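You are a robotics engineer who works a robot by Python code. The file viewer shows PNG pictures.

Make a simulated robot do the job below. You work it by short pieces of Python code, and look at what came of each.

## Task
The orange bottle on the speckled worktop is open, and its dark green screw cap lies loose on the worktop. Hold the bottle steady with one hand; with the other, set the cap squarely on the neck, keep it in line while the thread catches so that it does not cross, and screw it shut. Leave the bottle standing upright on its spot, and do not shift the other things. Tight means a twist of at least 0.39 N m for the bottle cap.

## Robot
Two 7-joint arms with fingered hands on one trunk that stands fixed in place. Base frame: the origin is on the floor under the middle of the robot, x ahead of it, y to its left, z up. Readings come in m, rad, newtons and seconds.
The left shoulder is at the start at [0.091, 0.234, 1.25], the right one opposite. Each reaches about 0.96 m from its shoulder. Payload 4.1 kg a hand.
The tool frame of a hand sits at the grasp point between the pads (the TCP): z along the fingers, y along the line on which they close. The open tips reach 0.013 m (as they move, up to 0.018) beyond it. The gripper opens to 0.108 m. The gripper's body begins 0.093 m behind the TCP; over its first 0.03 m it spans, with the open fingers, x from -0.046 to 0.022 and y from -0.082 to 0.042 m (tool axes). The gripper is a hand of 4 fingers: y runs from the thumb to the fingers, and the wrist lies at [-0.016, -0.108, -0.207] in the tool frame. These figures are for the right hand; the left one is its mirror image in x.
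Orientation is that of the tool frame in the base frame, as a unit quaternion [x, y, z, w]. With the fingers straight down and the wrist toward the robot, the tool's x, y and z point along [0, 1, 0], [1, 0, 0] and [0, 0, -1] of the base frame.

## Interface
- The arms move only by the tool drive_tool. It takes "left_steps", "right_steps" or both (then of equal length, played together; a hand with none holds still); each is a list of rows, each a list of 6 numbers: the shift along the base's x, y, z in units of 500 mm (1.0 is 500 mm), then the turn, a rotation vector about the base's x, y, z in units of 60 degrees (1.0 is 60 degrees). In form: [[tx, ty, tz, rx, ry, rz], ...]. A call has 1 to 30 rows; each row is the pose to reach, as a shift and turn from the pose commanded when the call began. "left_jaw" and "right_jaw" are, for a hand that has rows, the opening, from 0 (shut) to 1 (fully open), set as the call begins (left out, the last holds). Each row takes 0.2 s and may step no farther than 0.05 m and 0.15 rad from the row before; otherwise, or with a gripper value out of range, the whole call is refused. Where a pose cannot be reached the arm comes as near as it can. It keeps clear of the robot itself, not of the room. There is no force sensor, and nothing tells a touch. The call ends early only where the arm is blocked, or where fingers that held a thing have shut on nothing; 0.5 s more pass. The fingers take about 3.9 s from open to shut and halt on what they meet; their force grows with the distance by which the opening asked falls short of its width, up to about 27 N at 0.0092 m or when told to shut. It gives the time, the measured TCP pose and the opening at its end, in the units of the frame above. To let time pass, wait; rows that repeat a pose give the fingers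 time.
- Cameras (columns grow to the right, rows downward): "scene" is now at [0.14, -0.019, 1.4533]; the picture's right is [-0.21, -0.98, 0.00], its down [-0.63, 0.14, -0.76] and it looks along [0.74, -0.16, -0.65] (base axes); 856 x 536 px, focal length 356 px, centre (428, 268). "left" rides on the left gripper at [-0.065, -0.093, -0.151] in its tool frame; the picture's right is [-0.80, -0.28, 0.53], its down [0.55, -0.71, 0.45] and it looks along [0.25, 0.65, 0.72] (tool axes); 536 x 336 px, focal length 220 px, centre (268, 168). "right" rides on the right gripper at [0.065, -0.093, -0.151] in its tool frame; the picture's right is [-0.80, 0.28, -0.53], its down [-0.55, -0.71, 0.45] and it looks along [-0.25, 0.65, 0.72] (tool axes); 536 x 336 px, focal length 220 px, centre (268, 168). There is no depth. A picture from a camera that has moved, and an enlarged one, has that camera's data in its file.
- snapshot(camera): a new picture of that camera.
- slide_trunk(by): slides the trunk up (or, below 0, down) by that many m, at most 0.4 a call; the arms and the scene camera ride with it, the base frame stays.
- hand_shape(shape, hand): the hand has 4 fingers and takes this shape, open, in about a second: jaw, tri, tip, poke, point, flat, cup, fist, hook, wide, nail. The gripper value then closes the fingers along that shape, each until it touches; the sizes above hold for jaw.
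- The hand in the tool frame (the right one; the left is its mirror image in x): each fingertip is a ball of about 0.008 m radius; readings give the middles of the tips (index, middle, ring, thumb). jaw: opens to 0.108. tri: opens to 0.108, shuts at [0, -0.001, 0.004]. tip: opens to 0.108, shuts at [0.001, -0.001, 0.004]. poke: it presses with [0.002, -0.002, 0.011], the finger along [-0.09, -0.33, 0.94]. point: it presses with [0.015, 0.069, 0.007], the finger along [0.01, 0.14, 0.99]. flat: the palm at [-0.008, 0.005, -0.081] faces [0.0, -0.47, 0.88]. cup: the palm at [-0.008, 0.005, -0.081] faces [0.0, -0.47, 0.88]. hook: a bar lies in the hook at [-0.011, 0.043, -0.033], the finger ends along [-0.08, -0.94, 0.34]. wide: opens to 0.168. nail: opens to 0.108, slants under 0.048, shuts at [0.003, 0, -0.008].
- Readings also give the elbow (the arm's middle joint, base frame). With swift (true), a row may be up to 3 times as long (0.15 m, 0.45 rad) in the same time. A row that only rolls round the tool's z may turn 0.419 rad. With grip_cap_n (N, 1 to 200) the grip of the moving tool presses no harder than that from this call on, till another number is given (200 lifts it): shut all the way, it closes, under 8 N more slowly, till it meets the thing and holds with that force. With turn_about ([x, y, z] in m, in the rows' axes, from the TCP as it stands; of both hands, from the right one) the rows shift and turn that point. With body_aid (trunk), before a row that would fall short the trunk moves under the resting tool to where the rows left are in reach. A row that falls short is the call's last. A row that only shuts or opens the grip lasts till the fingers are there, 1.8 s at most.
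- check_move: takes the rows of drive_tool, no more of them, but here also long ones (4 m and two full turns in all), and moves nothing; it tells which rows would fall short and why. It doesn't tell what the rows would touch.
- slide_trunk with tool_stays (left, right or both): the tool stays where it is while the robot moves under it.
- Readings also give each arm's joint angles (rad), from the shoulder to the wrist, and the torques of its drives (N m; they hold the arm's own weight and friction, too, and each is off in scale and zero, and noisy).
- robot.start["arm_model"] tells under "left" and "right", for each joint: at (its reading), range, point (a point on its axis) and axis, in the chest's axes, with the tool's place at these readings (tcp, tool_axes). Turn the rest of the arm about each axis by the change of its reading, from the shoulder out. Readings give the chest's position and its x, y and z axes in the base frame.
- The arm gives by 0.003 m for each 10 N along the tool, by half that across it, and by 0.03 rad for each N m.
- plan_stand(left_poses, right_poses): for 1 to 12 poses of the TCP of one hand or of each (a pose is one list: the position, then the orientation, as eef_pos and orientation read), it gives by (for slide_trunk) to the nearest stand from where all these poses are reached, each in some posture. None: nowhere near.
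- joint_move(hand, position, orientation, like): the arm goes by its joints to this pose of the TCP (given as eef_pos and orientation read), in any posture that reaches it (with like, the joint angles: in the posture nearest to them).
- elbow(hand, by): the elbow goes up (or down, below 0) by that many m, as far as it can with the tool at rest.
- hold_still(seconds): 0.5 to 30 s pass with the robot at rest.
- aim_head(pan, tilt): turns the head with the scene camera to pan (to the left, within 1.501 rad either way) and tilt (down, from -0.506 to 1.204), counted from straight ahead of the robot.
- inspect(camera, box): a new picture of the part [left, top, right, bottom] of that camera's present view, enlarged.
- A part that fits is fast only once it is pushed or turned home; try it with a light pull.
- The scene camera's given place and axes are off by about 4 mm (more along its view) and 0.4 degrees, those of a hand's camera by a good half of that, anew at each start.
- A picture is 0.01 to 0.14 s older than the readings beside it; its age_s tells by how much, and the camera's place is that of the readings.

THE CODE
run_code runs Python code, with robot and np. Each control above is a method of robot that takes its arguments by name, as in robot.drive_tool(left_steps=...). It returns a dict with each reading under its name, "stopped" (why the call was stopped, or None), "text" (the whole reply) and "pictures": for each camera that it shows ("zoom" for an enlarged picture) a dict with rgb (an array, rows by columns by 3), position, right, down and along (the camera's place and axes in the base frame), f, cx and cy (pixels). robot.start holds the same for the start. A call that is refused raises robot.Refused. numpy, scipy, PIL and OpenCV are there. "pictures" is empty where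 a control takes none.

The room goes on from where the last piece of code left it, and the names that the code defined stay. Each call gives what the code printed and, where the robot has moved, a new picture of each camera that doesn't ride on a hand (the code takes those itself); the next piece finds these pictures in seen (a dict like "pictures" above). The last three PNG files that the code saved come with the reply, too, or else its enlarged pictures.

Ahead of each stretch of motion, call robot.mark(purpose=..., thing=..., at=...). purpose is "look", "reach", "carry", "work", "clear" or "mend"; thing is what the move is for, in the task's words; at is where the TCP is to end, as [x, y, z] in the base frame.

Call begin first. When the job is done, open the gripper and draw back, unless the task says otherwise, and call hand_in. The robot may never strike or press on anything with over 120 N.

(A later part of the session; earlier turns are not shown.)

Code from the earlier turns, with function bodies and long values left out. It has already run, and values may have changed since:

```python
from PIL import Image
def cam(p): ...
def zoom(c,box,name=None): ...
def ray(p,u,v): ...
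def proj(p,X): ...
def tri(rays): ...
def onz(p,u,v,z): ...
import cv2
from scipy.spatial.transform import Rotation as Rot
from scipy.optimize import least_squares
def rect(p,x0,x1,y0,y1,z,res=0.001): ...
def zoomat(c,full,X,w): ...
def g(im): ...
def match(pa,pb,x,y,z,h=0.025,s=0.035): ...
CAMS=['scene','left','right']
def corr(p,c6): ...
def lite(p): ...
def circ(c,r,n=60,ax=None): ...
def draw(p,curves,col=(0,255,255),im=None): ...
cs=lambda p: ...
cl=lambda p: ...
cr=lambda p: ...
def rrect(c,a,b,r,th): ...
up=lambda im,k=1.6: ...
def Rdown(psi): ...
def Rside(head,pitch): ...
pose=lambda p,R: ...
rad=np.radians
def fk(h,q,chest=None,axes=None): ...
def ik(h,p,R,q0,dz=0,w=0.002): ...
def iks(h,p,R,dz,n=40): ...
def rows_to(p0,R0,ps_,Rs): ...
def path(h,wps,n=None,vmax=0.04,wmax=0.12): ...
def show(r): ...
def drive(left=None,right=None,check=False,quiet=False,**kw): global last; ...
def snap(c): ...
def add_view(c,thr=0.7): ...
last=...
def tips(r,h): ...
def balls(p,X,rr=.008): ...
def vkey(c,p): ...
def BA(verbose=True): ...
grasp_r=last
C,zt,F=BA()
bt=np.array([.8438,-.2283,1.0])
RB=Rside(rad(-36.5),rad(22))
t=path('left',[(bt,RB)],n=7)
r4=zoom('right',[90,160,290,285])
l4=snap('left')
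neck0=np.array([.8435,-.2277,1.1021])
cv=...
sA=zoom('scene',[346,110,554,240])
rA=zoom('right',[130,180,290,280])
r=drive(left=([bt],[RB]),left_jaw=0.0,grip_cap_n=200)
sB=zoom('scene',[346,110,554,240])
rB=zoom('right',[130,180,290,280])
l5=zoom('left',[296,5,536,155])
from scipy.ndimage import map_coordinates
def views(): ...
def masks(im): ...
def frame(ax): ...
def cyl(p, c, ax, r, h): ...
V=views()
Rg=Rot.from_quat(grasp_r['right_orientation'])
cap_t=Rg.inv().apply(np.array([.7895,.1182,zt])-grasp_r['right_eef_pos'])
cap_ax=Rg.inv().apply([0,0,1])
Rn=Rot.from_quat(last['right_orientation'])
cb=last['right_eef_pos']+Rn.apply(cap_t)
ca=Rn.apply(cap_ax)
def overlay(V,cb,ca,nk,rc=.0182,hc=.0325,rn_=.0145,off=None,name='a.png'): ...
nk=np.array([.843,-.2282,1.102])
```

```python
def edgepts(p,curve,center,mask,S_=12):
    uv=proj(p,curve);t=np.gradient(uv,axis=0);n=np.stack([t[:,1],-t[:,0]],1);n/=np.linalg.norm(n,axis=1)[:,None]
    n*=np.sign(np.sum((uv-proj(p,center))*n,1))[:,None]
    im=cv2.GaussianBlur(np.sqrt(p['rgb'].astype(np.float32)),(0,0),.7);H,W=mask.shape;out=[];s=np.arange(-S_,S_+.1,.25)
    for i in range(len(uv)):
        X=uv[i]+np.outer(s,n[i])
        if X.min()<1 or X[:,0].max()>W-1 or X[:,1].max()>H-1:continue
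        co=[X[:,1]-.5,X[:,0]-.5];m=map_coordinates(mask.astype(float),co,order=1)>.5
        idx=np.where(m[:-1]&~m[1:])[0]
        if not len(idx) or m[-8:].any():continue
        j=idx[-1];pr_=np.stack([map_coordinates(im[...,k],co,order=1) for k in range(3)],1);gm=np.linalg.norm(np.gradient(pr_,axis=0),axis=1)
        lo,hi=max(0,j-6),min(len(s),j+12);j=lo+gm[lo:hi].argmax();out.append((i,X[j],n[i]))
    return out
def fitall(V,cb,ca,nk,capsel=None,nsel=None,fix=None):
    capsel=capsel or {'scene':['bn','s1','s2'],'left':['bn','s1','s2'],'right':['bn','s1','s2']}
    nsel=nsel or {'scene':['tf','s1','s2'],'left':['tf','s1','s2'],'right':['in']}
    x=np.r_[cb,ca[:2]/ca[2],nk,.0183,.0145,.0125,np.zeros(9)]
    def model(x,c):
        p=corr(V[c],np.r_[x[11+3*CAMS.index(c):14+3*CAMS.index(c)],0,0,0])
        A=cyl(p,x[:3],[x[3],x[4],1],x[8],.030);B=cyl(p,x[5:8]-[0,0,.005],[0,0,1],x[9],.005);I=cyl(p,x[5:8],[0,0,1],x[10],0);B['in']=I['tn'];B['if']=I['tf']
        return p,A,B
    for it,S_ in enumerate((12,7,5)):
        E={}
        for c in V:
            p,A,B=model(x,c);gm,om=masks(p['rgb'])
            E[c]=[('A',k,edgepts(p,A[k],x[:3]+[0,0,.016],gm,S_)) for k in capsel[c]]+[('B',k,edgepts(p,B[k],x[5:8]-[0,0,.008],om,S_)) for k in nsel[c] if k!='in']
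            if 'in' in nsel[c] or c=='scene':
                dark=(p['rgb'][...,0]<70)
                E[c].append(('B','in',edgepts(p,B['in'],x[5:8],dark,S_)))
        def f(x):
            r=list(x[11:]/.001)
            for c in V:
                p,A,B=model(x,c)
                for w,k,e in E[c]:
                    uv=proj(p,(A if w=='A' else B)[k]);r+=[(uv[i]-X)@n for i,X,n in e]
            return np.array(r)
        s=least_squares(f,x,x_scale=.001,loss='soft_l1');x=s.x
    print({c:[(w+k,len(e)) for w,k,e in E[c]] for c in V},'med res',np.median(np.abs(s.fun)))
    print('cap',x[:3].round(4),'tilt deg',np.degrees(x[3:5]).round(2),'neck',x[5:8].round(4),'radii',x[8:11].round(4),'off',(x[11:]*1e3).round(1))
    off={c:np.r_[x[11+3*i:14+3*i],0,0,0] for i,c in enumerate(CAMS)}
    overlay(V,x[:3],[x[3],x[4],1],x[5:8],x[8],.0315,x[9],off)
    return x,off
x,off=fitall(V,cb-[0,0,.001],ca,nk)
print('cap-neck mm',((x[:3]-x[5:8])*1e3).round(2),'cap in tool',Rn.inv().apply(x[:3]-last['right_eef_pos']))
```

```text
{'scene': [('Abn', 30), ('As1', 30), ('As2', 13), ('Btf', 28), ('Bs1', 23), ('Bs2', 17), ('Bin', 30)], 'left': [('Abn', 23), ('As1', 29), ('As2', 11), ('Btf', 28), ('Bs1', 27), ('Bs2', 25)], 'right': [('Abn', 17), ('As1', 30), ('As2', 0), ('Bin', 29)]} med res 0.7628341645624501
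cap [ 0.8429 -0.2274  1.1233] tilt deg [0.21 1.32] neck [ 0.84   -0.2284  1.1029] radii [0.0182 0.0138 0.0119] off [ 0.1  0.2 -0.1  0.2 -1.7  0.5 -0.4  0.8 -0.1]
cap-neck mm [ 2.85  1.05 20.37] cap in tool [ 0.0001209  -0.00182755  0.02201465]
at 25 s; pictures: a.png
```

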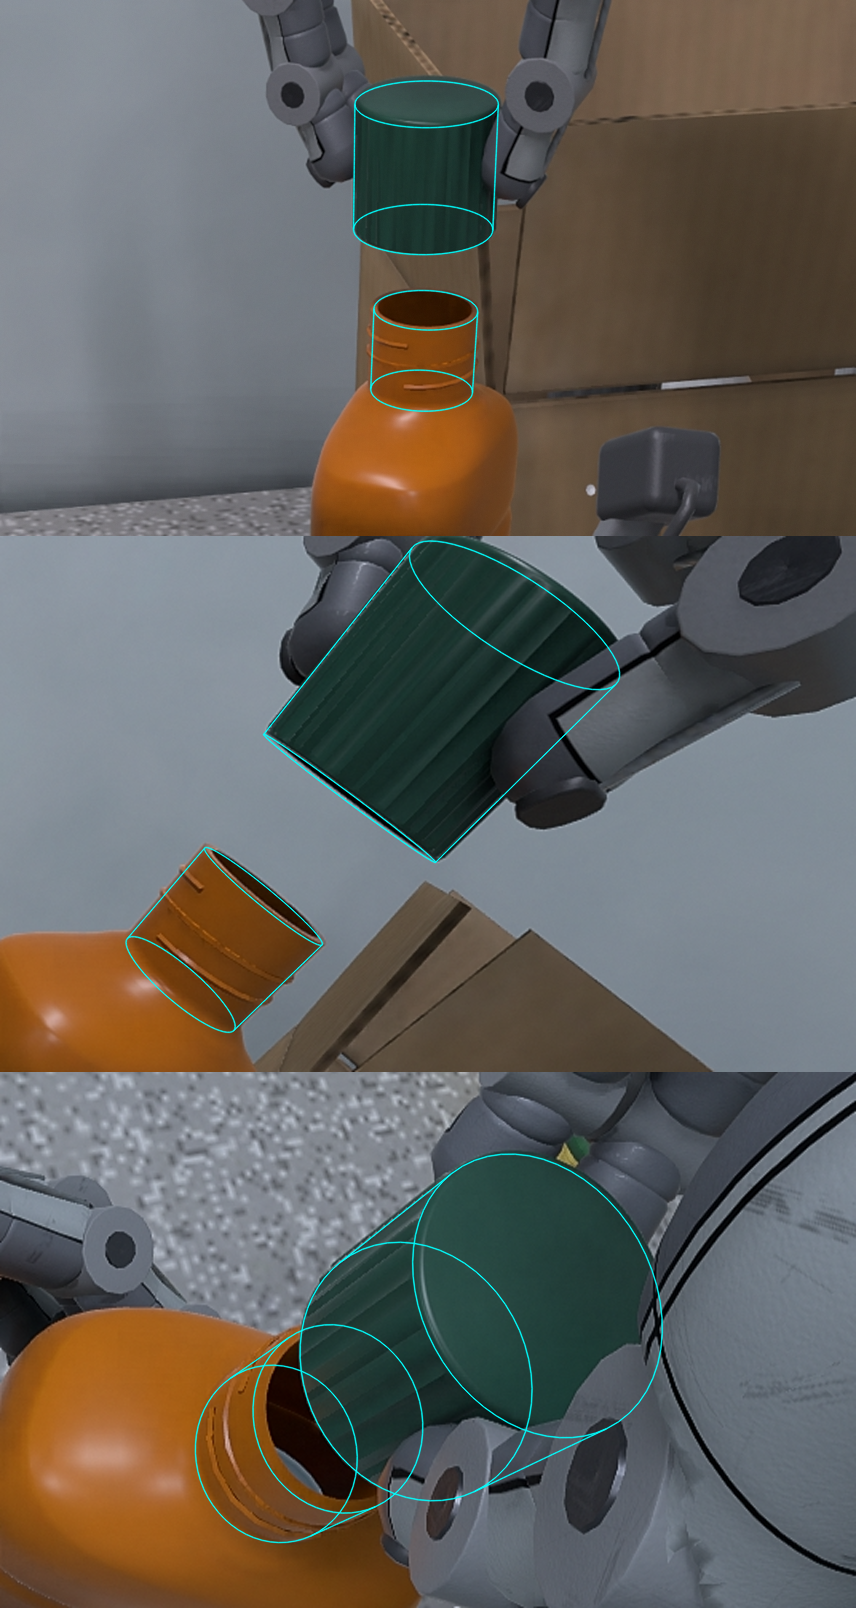

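```python
hs=cs(zoom('scene',[415,106,487,151]));hr=cr(zoom('right',[205,195,277,240]));hl=cl(zoom('left',[290,55,450,155]))
gam=lambda im,g_=.65:(255*(im/255.)**g_).astype(np.uint8)
Image.fromarray(gam(hs['rgb'])).save('a.png');Image.fromarray(up(gam(hr['rgb']),2)).save('b.png');Image.fromarray(up(gam(hl['rgb']),2)).save('c.png')
```

```text
at 25 s; pictures: a.png, b.png, c.png
```

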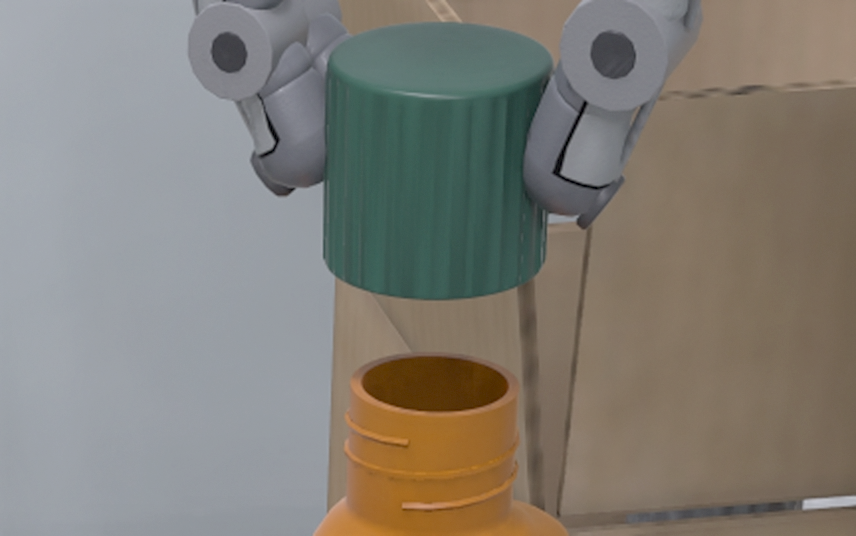

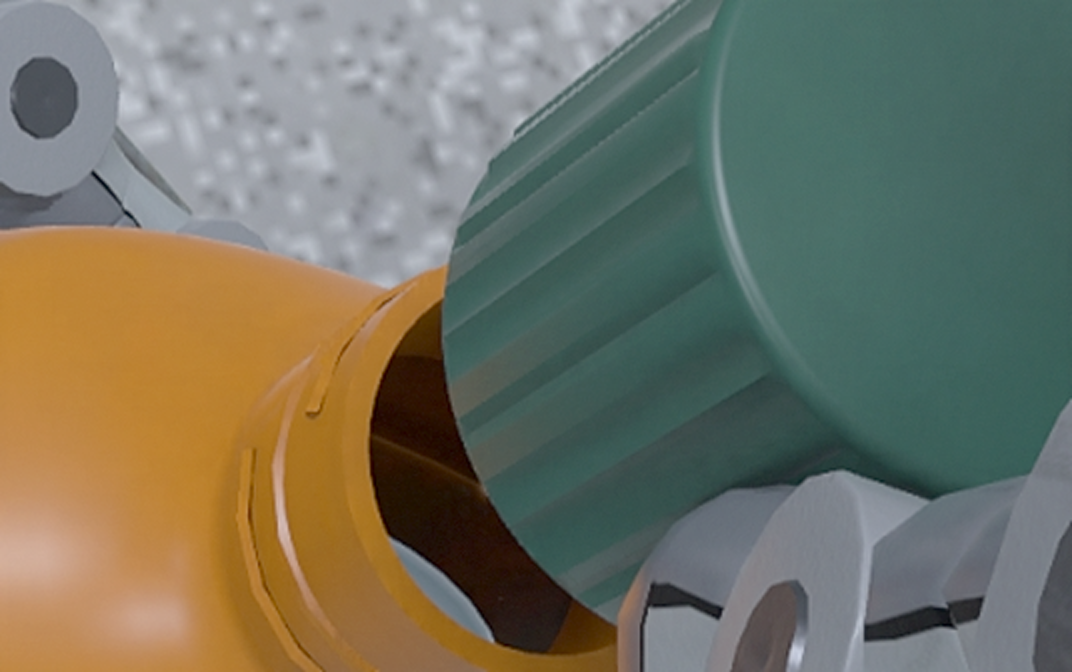

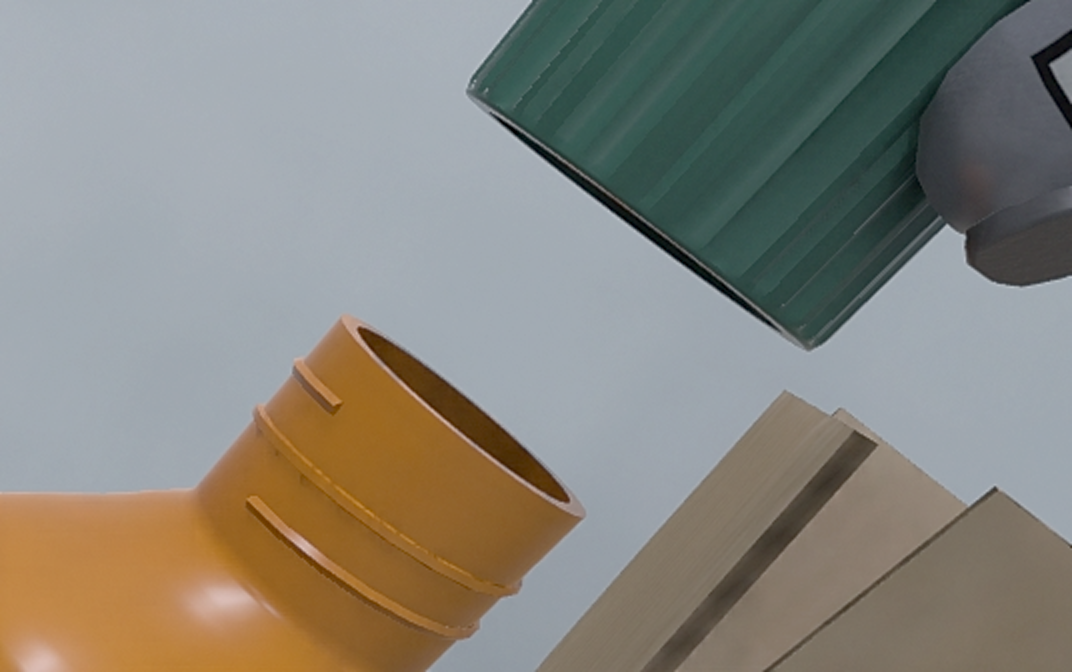

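```python
def dcurve(uv,P):
    P=np.array(P,float);a=uv[:-1];d=uv[1:]-a;out=[]
    for q in P:
        t=np.clip(((q-a)*d).sum(1)/(d*d).sum(1),0,1);e=q-(a+t[:,None]*d);n=np.linalg.norm(e,axis=1);i=n.argmin();out.append(n[i]*np.sign(d[i,0]*e[i,1]-d[i,1]*e[i,0]))
    return out
obs={'scene':(hs,1,{'in':[(362,381),(509,386),(436,356),(435,411),(385,402),(487,404)],'out':[(352,380),(518,386)],'cb':[(434,299),(345,281),(520,285),(380,294),(480,297)],'cs':[(327,90),(325,170),(323,250),(547,225),(546,255),(553,70)]}),
'right':(hr,2,{'in':[(440,301),(403,338),(378,392),(370,450),(380,515),(406,570),(450,618),(495,643),(550,654),(612,646)],'cb':[(489,168),(457,232),(443,310),(447,380),(468,455),(503,522),(555,583),(612,624)],'cs':[(600,63),(675,2)]}),
'left':(hl,2,{'in':[(358,328),(571,502),(450,425),(476,406)],'out':[(343,316),(584,516)],'cb':[(467,92),(809,350),(630,224)],'cs':[(528,4),(490,55),(940,226),(860,305)]})}
def fithand(obs,x0):
    def f(x):
        r=list(x[11:]/.001)
        for i,c in enumerate(CAMS):
            p,k,o=obs[c];p=corr(p,np.r_[x[11+3*i:14+3*i],0,0,0]);ax=[x[3],x[4],1];sg=1. if k==1 else 1.
            for n,P in o.items():
                P=np.array(P)/k
                if n=='cs':
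                    A=cyl(p,x[:3],ax,x[8],.033);d1=np.array(dcurve(proj(p,A['s1']),P));d2=np.array(dcurve(proj(p,A['s2']),P));r+=list(np.where(abs(d1)<abs(d2),d1,d2))
                else: r+=dcurve(proj(p,{'in':circ(x[5:8],x[10],200),'out':circ(x[5:8],x[9],200),'cb':circ(x[:3],x[8],200,ax)}[n]),P)
        return np.array(r)
    s=least_squares(f,x0,x_scale=.001,loss='soft_l1');x=s.x
    print('rms',np.sqrt(np.mean(s.fun**2)),'cap',x[:3].round(4),'tilt deg',np.degrees(x[3:5]).round(2),'neck',x[5:8].round(4),'radii',x[8:11].round(4),'off',(x[11:]*1e3).round(1));return x
x0=x.copy();x0[5:8]=[.842,-.2282,1.102];x0[9:11]=[.0143,.0127]
x=fithand(obs,x0)
print('cap-neck mm',((x[:3]-x[5:8])*1e3).round(2),'cap in tool',Rn.inv().apply(x[:3]-last['right_eef_pos']))
off={c:np.r_[x[11+3*i:14+3*i],0,0,0] for i,c in enumerate(CAMS)}
overlay(V,x[:3],[x[3],x[4],1],x[5:8],x[8],.0315,x[9],off)
```

```text
rms 0.5302431953130922 cap [ 0.8432 -0.2276  1.1238] tilt deg [-0.52  1.28] neck [ 0.841  -0.2284  1.1032] radii [0.0186 0.0143 0.0126] off [-0.   0.2 -0.1  0.2 -1.5  0.  -0.2  1.   0.2]
cap-neck mm [ 2.13  0.79 20.54] cap in tool [-0.00025436 -0.00177235  0.02153647]
at 25 s; pictures: a.png
```

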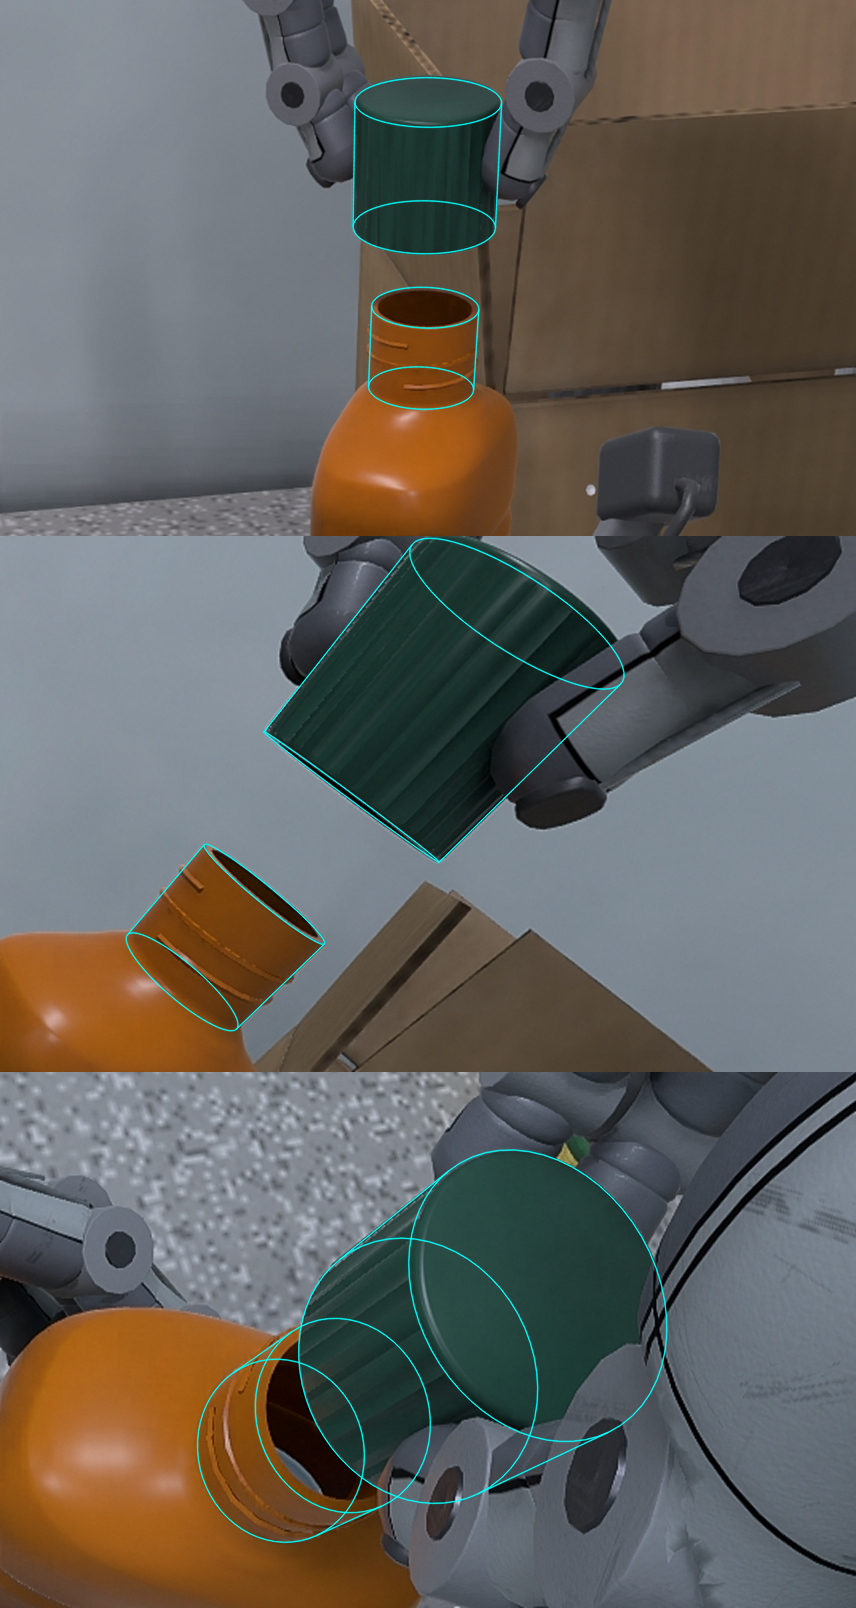

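```python
cap_t=np.array([-.0002,-.0018,.0215]);nk=x[5:8].copy()
R46=Rot.from_rotvec([rad(1.0),rad(.15),0])*Rdown(rad(46))
Rz=lambda a:Rot.from_euler('z',rad(a))
def cappose(cbot,psi): 
    R=Rz(psi-46)*R46;return (np.array(cbot)-R.apply(cap_t),R)
bias=np.array([.0008,-.0016,.0007])
tp=cappose(nk+bias+[0,0,.003],50)
robot.mark(purpose='carry',thing='dark green screw cap',at=tp[0].tolist())
r=drive(right=path('right',[tp],n=4),grip_cap_n=15)
def capnow(r=None):
    r=r or last;R=Rot.from_quat(r['right_orientation']);return r['right_eef_pos']+R.apply(cap_t)
cap_ax=Rn.inv().apply([rad(-.2),rad(1.2),1])
def look():
    global V
    V=views();R=Rot.from_quat(last['right_orientation'])
    print('cap-neck by readings',((capnow()-nk)*1e3).round(1),'tilt',np.degrees(R.apply(cap_ax)[:2]).round(2))
    overlay(V,capnow(),R.apply(cap_ax),nk,.0185,.0315,.0143,off)
look()
hs=cs(zoom('scene',[415,112,487,157]));hl=cl(zoom('left',[290,55,450,155]))
Image.fromarray(gam(hs['rgb'])).save('b.png');Image.fromarray(up(gam(hl['rgb']),2)).save('c.png')
```

```text
t 26.1 stopped None chest [0.0066, -0.0016, 1.1644]
left [0.8434, -0.226, 1.0002] err mm [-0.4  2.3  0.2] mrad [ 3.1 -1.3 -1.2] w 0.0361 
  q [1.347, -0.093, -1.278, 0.791, -0.03, -1.145, 2.944] tau [26.46, 2.19, 4.87, 4.14, -1.57, 0.24, -0.14]
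right [0.8429, -0.2287, 1.1276] err mm [-0.   0.2 -0.9] mrad [ 0.5 -1.8 -2.3] w 0.0275 
  q [1.532, 0.705, -0.785, 0.826, 1.585, -1.395, -0.445] tau [26.08, 7.95, 4.66, 3.87, -0.37, 0.67, -0.25]
cap-neck by readings [ 0.8 -1.4  2.8] tilt [-0.35 -0.02]
at 26 s; pictures: scene, a.png, b.png, c.png
```

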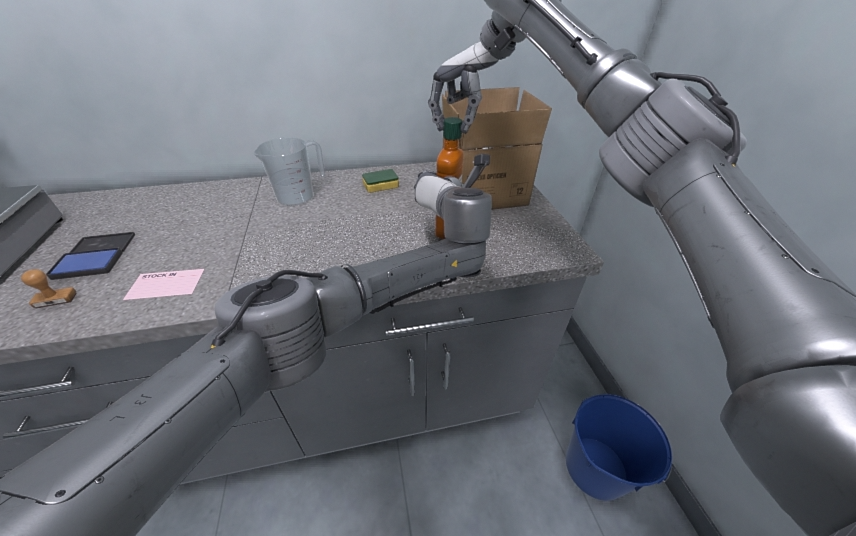

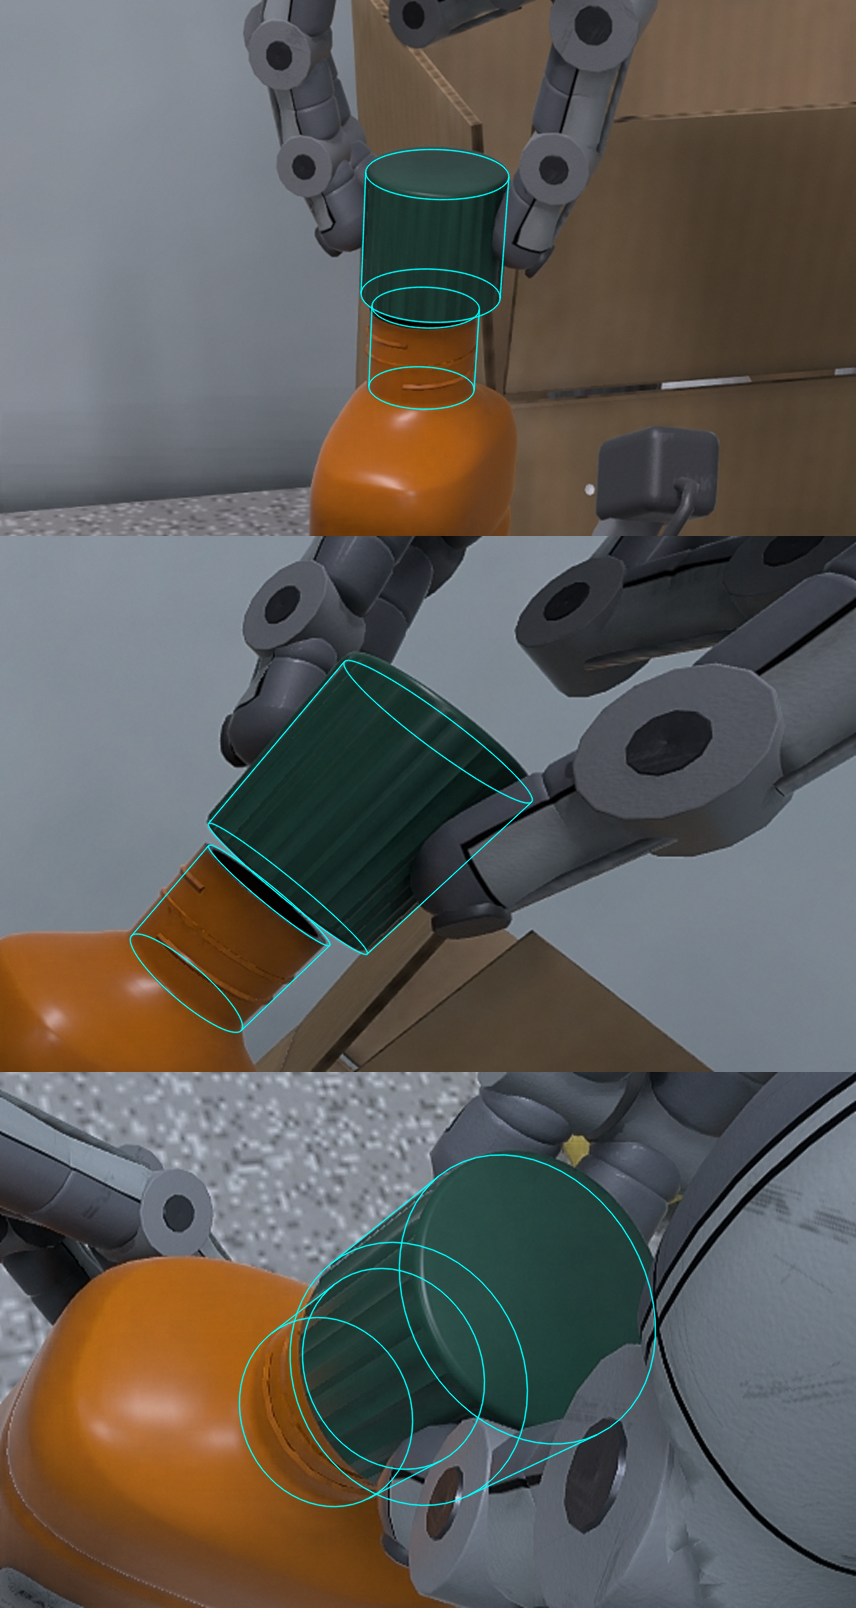

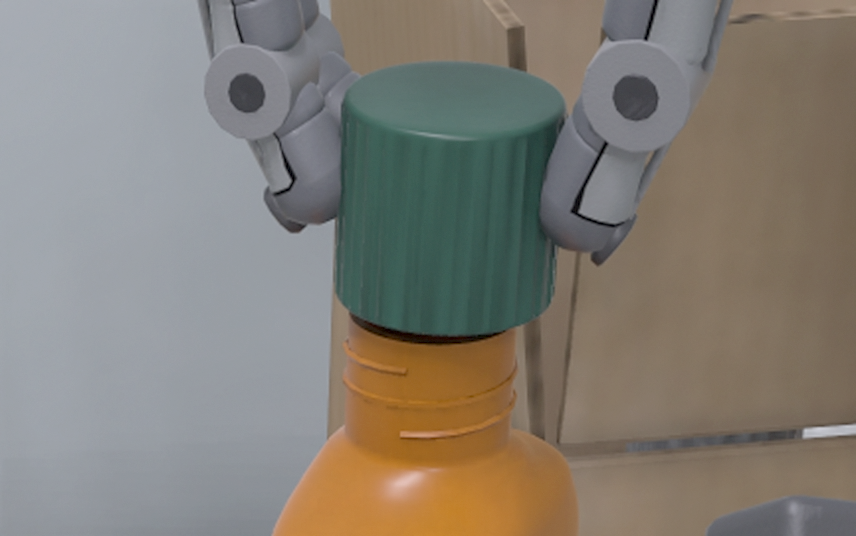

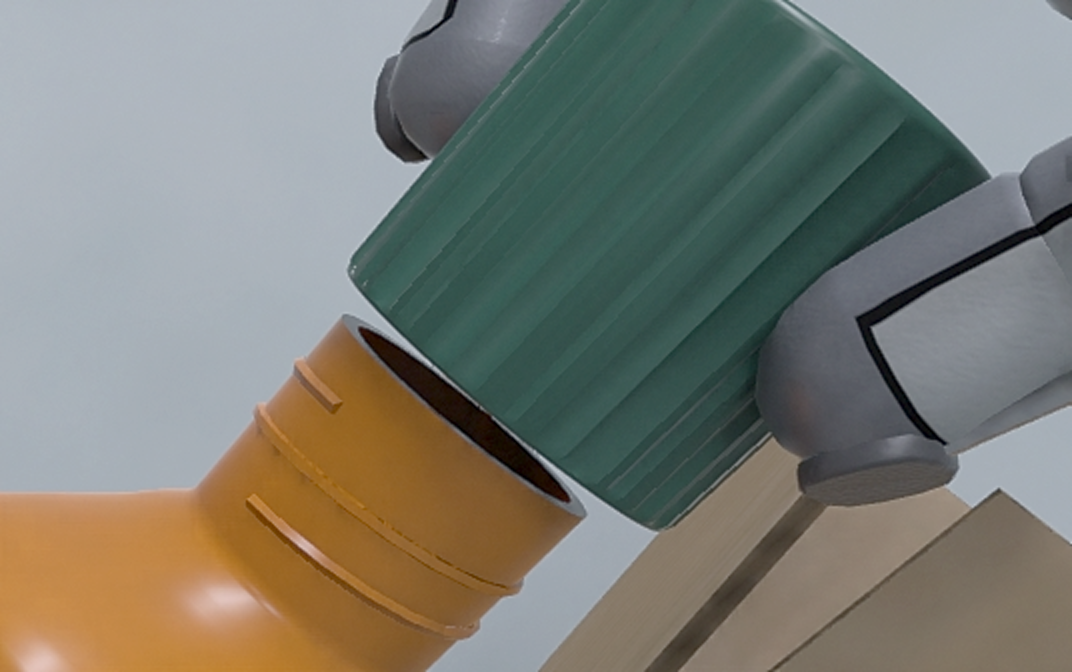

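```python
def lat(p,a,b,k=1):
    d=[ray(p,u/k,v/k)[1] for u,v in (a,b)];an=[np.arctan2(e[1],e[0]) for e in d];return np.mean(an),abs(an[0]-an[1])/2
for p,k,c_,n_ in [(hs,1,[(335,292),(554,296)],[(350,325),(516,330)]),(hl,2,[(348,268),(664,528)],[(343,316),(584,516)])]:
    D=np.linalg.norm((nk-p['position'])[:2]);a,wa=lat(p,*c_,k);b,wb=lat(p,*n_,k)
    print('heading',np.degrees(b).round(1),'cap left of neck mm',(a-b)*D*1e3,'radii',D*np.sin(wa),D*np.sin(wb))
hr=cr(zoom('right',[205,195,277,240]));Image.fromarray(up(gam(hr['rgb']),2)).save('b.png')
free50=[last]
```

```text
heading -16.2 cap left of neck mm -1.652127855626531 radii 0.01867799779637589 0.014246852617203452
heading 2.7 cap left of neck mm -1.5299326241796933 radii 0.018381247757207494 0.014340979160203427
at 26 s; pictures: b.png
```

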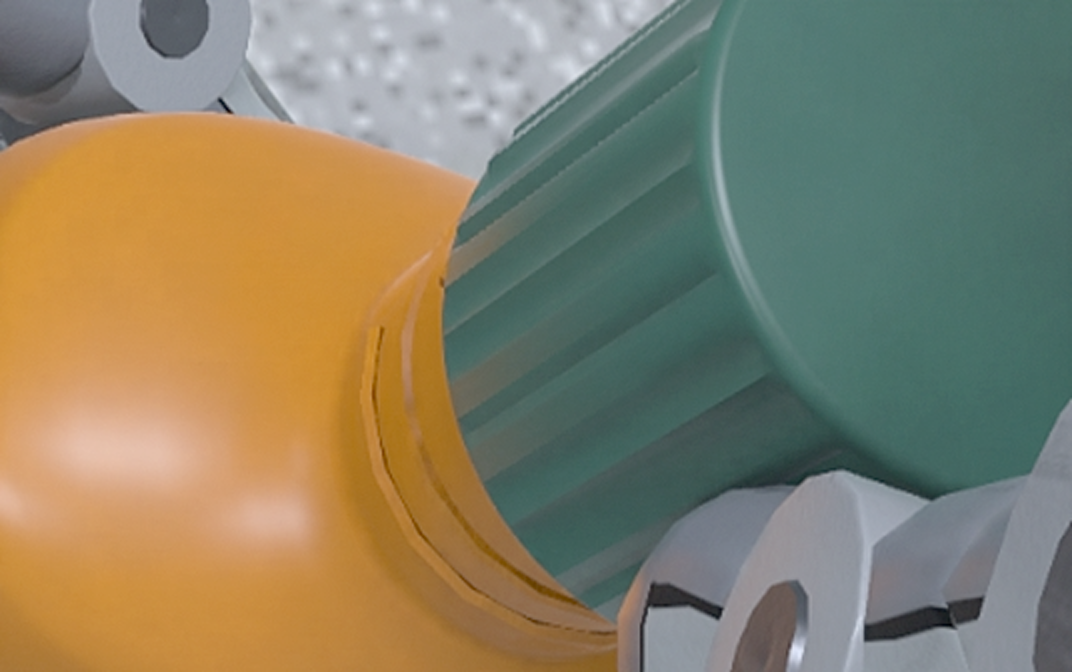

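```python
o0={c:corr(obs[c][0],off[c]) for c in CAMS}
T1,e1=tri([ray(o0['scene'],403,507),ray(o0['left'],126,250),ray(o0['right'],124,225)])
T2,e2=tri([ray(o0['scene'],409,442),ray(o0['left'],337/2,407/2),ray(o0['right'],313/2,413/2)])
print(T1-nk,e1,T2-nk,e2)
# cap in right camera's frame from first fit
Rm=lambda p:np.array([p['right'],p['down'],p['along']]).T
cc=Rm(o0['right']).T@(x[:3]-o0['right']['position'])
capw=hr['position']+Rm(hr)@cc
for gap in (.0025,.003):
    for T,uv in ((T1,(375/2,328/2)),(T2,(438/2,283/2))):
        zn=capw[2]-gap;Tn=onz(hr,*uv,zn+(T-nk)[2]);print(gap,((capw-(Tn-(T-nk)))*1e3).round(2))
for uv in [(348,270),(660,530),(343,316),(584,516)]:
    o,d=ray(hl,uv[0]/2,uv[1]/2);D=np.linalg.norm((nk-o)[:2]);print((o+d*np.sqrt(D*D-.016**2)/np.linalg.norm(d[:2]))[2])
```

```text
[-0.01245675  0.00823711 -0.01588669] [0.0002485564679078117, 0.00030136695552745074, 7.814371778116816e-05] [-0.01257464  0.00785792 -0.0047775 ] [2.7715821166493444e-05, 6.362270896850127e-05, 3.8542213600976626e-05]
0.0025 [ 0.45 -1.53  2.5 ]
0.0025 [ 1.07 -1.44  2.5 ]
0.003 [ 0.19 -1.65  3.  ]
0.003 [ 0.8  -1.56  3.  ]
1.1050967184491283
1.104853458617131
1.101783558653251
1.1017152549065123
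at 26 s; pictures: none, as the robot has not moved
```

```python
t_=robot.snapshot(camera='right');print([k for k in t_ if k!='pictures'])
def Jac(h,r):
    p,R,P,A=fk(h,r[h+'_joint angles'],r['chest position'],r['chest axes'])
    return np.vstack([np.cross(A,p-P).T,A.T])
print(Jac('right',last).round(3))
cen=nk+np.array([.0004,-.0001,.0007])
ps_=[cappose(cen+[0,0,z],50) for z in (.002,.0005,-.002,-.0045)]
robot.mark(purpose='carry',thing='dark green screw cap',at=ps_[-1][0].tolist())
r=drive(right=([p for p,_ in ps_],[R for _,R in ps_]))
print(r['right_fingertips'],'dtau',np.array(r['right_joint torques'])-free50[0]['right_joint torques'])
def look2():
    global hs,hl
    R=Rot.from_quat(last['right_orientation'])
    print('cap-neck by readings',((capnow()-nk)*1e3).round(1),'tilt',np.degrees(R.apply(cap_ax)[:2]).round(2))
    hs=cs(zoom('scene',[407,112,495,167]));hl=cl(zoom('left',[270,55,462,175]))
    g_=[np.array([nk+[0,0,.045],nk-[0,0,.04]])]
    a=dict(corr(hs,off['scene']));a['rgb']=gam(hs['rgb']);b=dict(corr(hl,off['left']));b['rgb']=gam(hl['rgb'])
    Image.fromarray(draw(a,g_)).save('b.png');Image.fromarray(up(draw(b,g_),2)).save('c.png')
look2()
```

```text
['stopped', 'text', 'taken']
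[[ 0.049  0.023  0.02  -0.074 -0.094  0.199 -0.021]
 [ 0.225 -0.713  0.108  0.311  0.225  0.081  0.034]
 [ 0.732  0.218  0.295  0.125  0.006  0.094  0.01 ]
 [ 0.    -0.04   0.919 -0.25   0.848  0.471  0.388]
 [-0.956 -0.294 -0.387 -0.41   0.345 -0.838  0.476]
 [ 0.294 -0.955  0.081  0.877  0.403 -0.274 -0.789]]
t 27.4 stopped None chest [0.0067, -0.0016, 1.1644]
left [0.8434, -0.226, 1.0002] err mm [-0.4  2.3  0.2] mrad [ 3.1 -1.3 -1.2] w 0.0359 
  q [1.347, -0.093, -1.278, 0.792, -0.03, -1.145, 2.944] tau [25.68, 1.86, 4.73, 3.86, -1.74, 0.44, -0.19]
right [0.8435, -0.2266, 1.1212] err mm [1.  0.8 0.2] mrad [ 0.5 -1.8 -2.3] w 0.0279 
  q [1.518, 0.705, -0.785, 0.84, 1.58, -1.384, -0.438] tau [25.39, 8.1, 4.87, 3.76, -0.31, 0.74, -0.31]
[[0.0101, 0.021, 0.005], [-0.0088, 0.0191, 0.004], [-0.0274, -0.005, -0.0715], [-0.0028, -0.0237, 0.0029]] dtau [-0.69  0.15  0.21 -0.11  0.06  0.07 -0.06]
cap-neck by readings [ 1.4  0.7 -3.6] tilt [-0.35 -0.02]
at 27 s; pictures: scene, b.png, c.png
```

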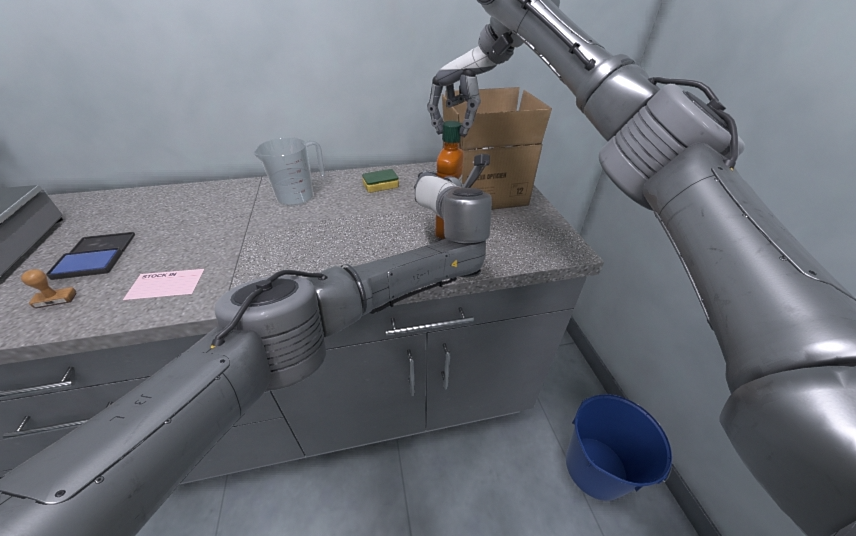

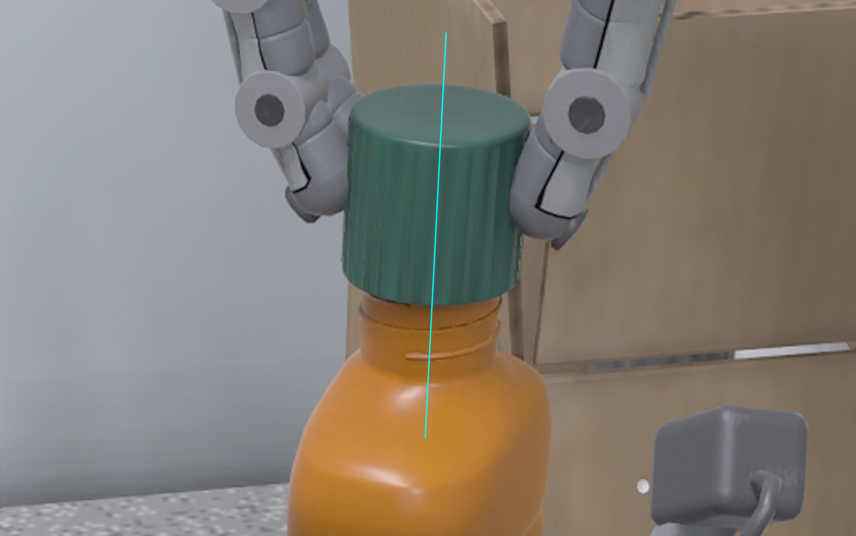

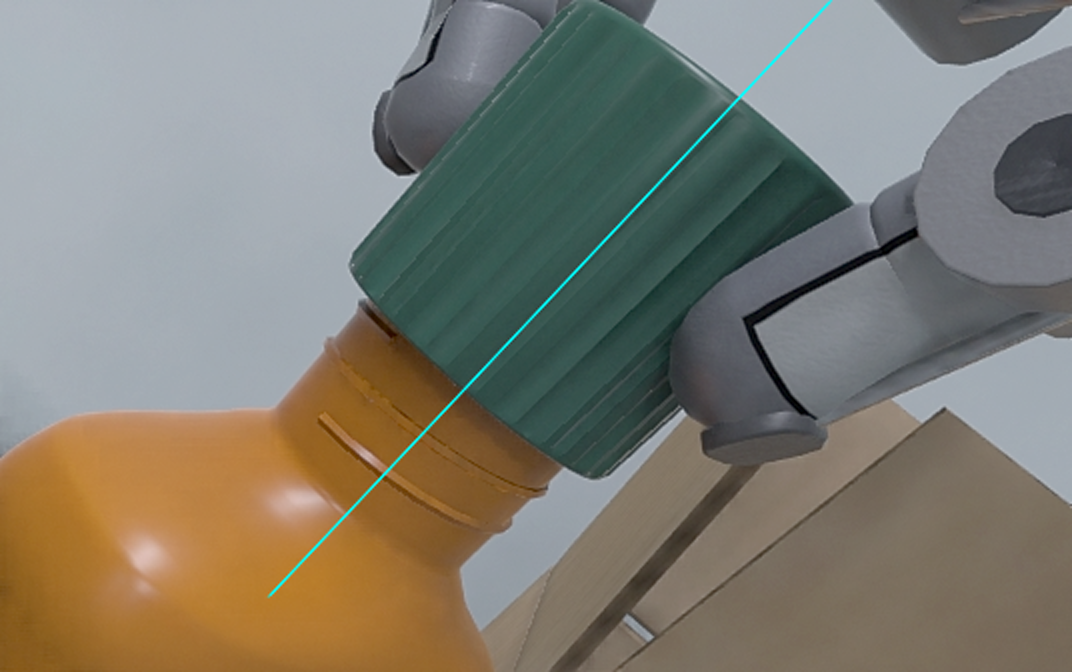

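```python
free50.append(last)
cen=nk+np.array([-.0004,-.0004,.0007])
def go(lst,**kw):
    ps_=[cappose(cen+[0,0,z],a) for z,a in lst]
    return drive(right=([p for p,_ in ps_],[R for _,R in ps_]),**kw)
robot.mark(purpose='carry',thing='dark green screw cap',at=cappose(cen+[0,0,-.009],50)[0].tolist())
r=go([(-.0065,50),(-.009,50)])
tau0=np.mean([f['right_joint torques'] for f in free50],0)
print(r['right_fingertips'],'dtau',np.array(r['right_joint torques'])-tau0)
look2()
```

```text
t 28.3 stopped None chest [0.0067, -0.0016, 1.1644]
left [0.8435, -0.226, 1.0002] err mm [-0.3  2.3  0.2] mrad [ 3.1 -1.3 -1.2] w 0.0359 
  q [1.347, -0.093, -1.278, 0.792, -0.031, -1.145, 2.944] tau [25.72, 2.11, 5.14, 4.14, -1.77, 0.32, -0.08]
right [0.8418, -0.2278, 1.1163] err mm [ 0.1 -0.1 -0.2] mrad [ 0.5 -1.8 -2.3] w 0.0279 
  q [1.508, 0.709, -0.785, 0.852, 1.578, -1.379, -0.435] tau [25.94, 7.5, 4.83, 4.24, -0.34, 0.67, -0.28]
[[0.0101, 0.021, 0.005], [-0.0088, 0.0191, 0.004], [-0.0274, -0.005, -0.0715], [-0.0028, -0.0237, 0.0029]] dtau [ 2.05000000e-01 -5.25000000e-01  6.50000000e-02  4.25000000e-01
 -5.55111512e-17 -3.50000000e-02  0.00000000e+00]
cap-neck by readings [-0.3 -0.5 -8.5] tilt [-0.35 -0.02]
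at 28 s; pictures: scene, b.png, c.png
```

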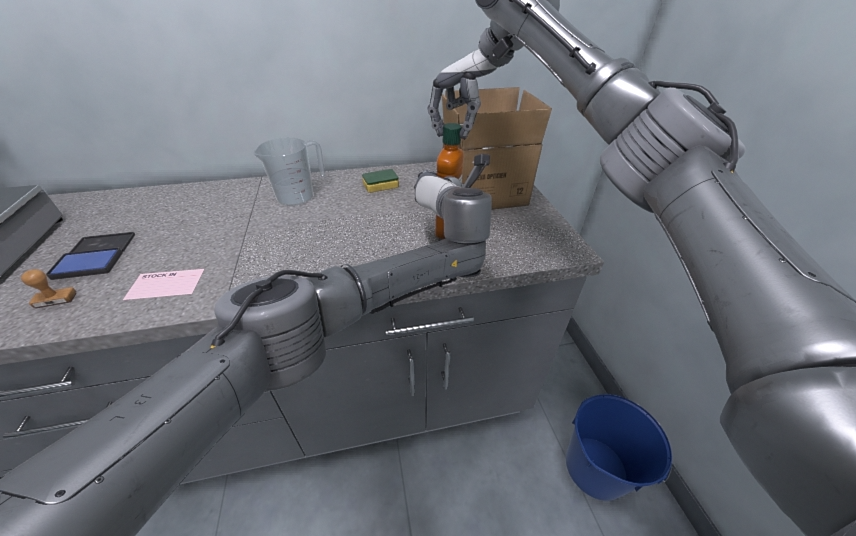

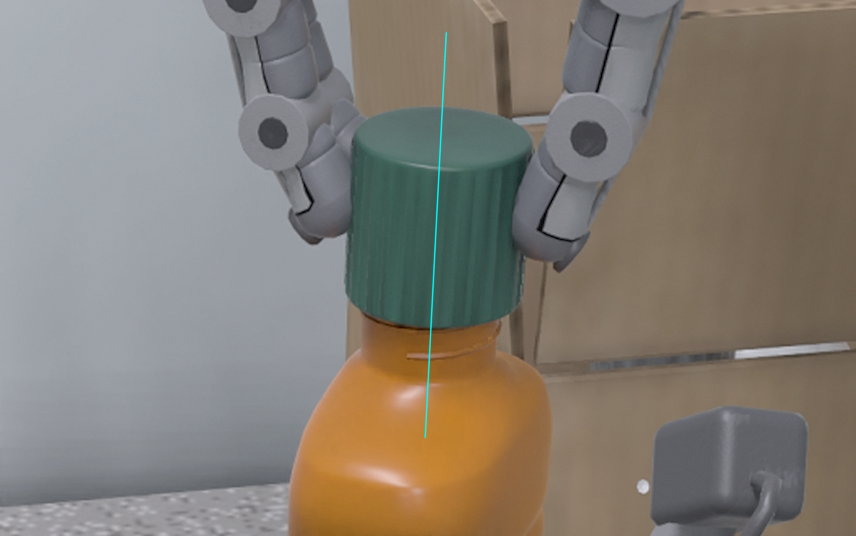

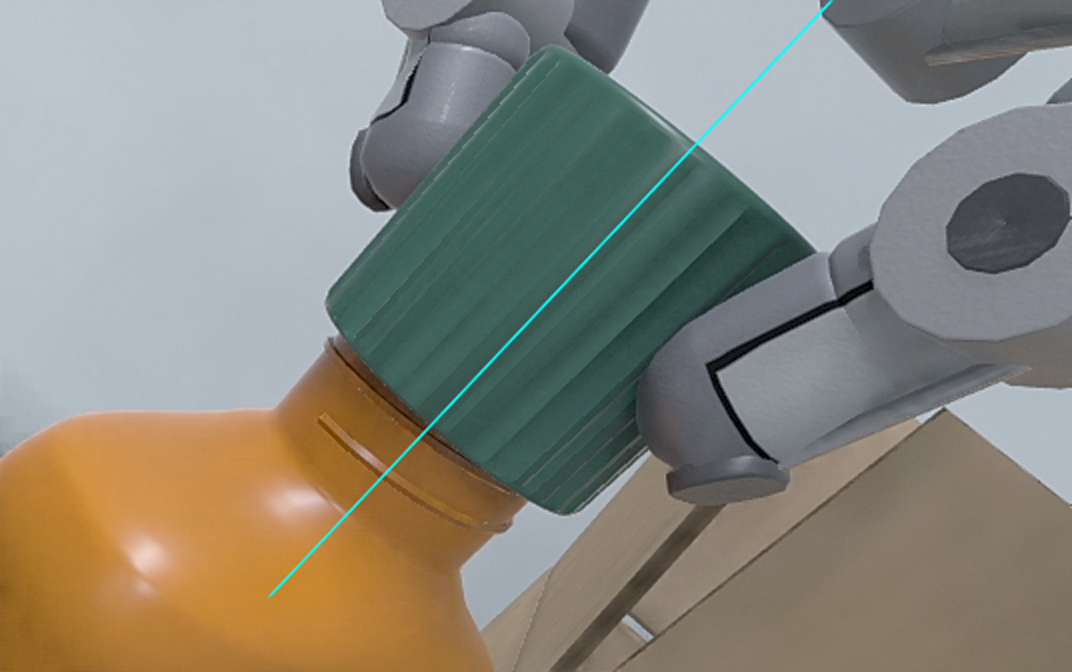

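```python
np.set_printoptions(suppress=True)
free50.append(last)
cen=nk+np.array([-.0002,-.0001,.0007])
robot.mark(purpose='carry',thing='dark green screw cap',at=cappose(cen+[0,0,-.013],50)[0].tolist())
r=go([(-.011,50),(-.013,50)])
tau0=np.mean([f['right_joint torques'] for f in free50],0)
print(r['right_fingertips'],'dtau',(np.array(r['right_joint torques'])-tau0).round(2))
look2()
```

```text
t 29.2 stopped None chest [0.0064, -0.0016, 1.1645]
left [0.8432, -0.2263, 1.0003] err mm [-0.6  2.   0.3] mrad [ 3.1 -1.3 -1.2] w 0.0359 
  q [1.347, -0.093, -1.279, 0.789, -0.031, -1.143, 2.946] tau [26.52, 2.32, 5.13, 3.53, -1.68, 0.11, -0.2]
right [0.8408, -0.2271, 1.115] err mm [-1.1  0.3  2.5] mrad [ 0.5 -1.8 -2.3] w 0.028 
  q [1.501, 0.71, -0.784, 0.86, 1.576, -1.375, -0.433] tau [24.42, 7.2, 4.19, 3.31, -0.38, 0.22, -0.36]
[[0.0101, 0.021, 0.005], [-0.0088, 0.0191, 0.004], [-0.0274, -0.005, -0.0715], [-0.0028, -0.0237, 0.0029]] dtau [-1.38 -0.65 -0.6  -0.65 -0.04 -0.47 -0.08]
cap-neck by readings [-1.3  0.2 -9.8] tilt [-0.35 -0.02]
at 29 s; pictures: scene, b.png, c.png
```

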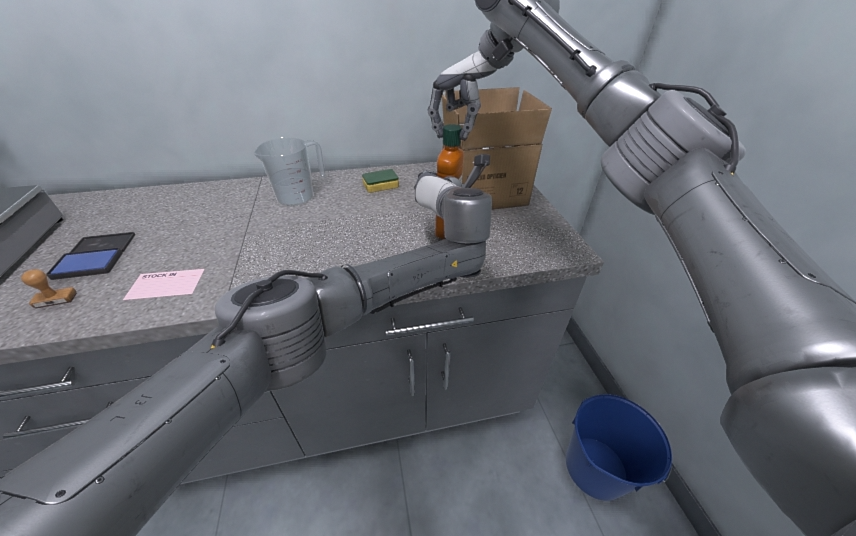

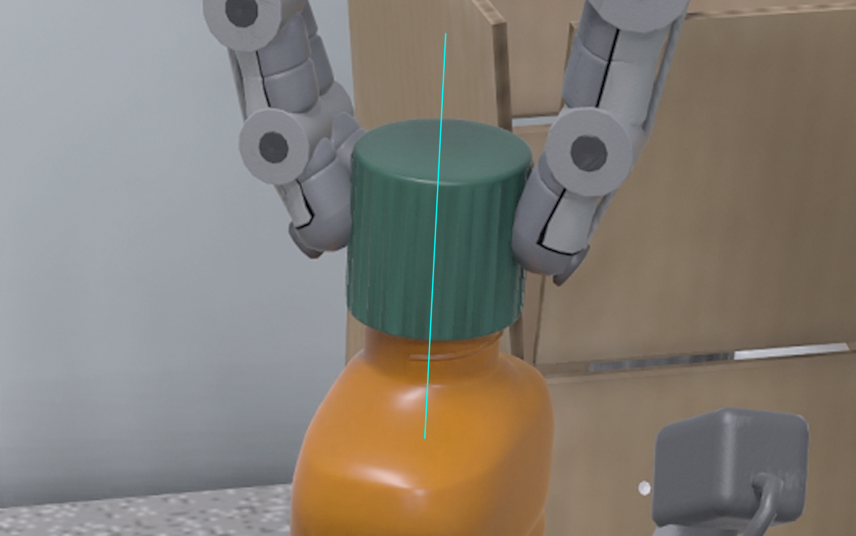

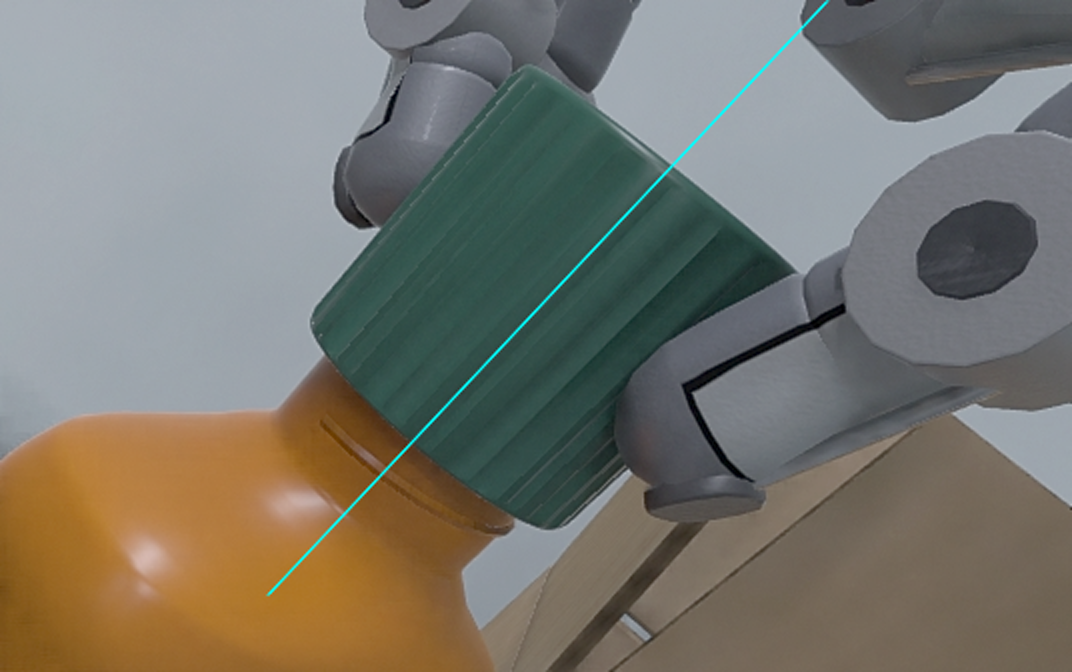

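```python
pitch=.00555
def capz(p=None):
    # lower edge of the cap where the neck's axis plane meets it, left camera
    p=corr(p or hl,off['left']);d=np.array(p['position'])-nk;d[2]=0;d/=np.linalg.norm(d)
    zs=np.arange(-.03,.005,.00005);uv=proj(p,nk+d*.0183+np.outer(zs,[0,0,1]));im=p['rgb'].astype(float)
    v=map_coordinates((im[...,1]-im[...,0])/(im[...,1]+im[...,0]+4),[uv[:,1]-.5,uv[:,0]-.5],order=1)
    return zs[np.argmax(v>0)]*1e3
print('cap z',capz())
cen=nk+np.array([0,-.0002,.0007])
angs=[48,44,39,33,27,21,15,9,4,0]
robot.mark(purpose='work',thing='dark green screw cap',at=cappose(cen+[0,0,-.0142],0)[0].tolist())
r=go([(-.0134-pitch*(50-a)/360,a) for a in angs])
print(r['right_fingertips'])
look2();print('cap z',capz())
```

```text
cap z -10.649999999999444
t 31.8 stopped None chest [0.006, -0.0016, 1.1642]
left [0.8434, -0.2259, 1.0002] err mm [-0.4  2.4  0.2] mrad [ 3.1 -1.3 -1.2] w 0.0359 
  q [1.347, -0.093, -1.278, 0.789, -0.03, -1.141, 2.944] tau [26.56, 2.37, 4.87, 4.41, -1.83, 0.29, -0.18]
right [0.8411, -0.228, 1.1125] err mm [-1.5  0.7  1.2] mrad [ 5.8 -0.6  0. ] w 0.0282 
  q [1.442, 0.799, -0.96, 1.283, 1.079, -1.358, 0.756] tau [22.2, 7.14, 5.99, 1.73, -0.83, 0.22, -0.34]
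[[0.0101, 0.021, 0.005], [-0.0088, 0.0191, 0.004], [-0.0274, -0.005, -0.0715], [-0.0028, -0.0237, 0.0029]]
cap-neck by readings [ -1.5   0.6 -12.3] tilt [-0.18 -0.13]
cap z -11.349999999999465
at 32 s; pictures: scene, b.png, c.png
```

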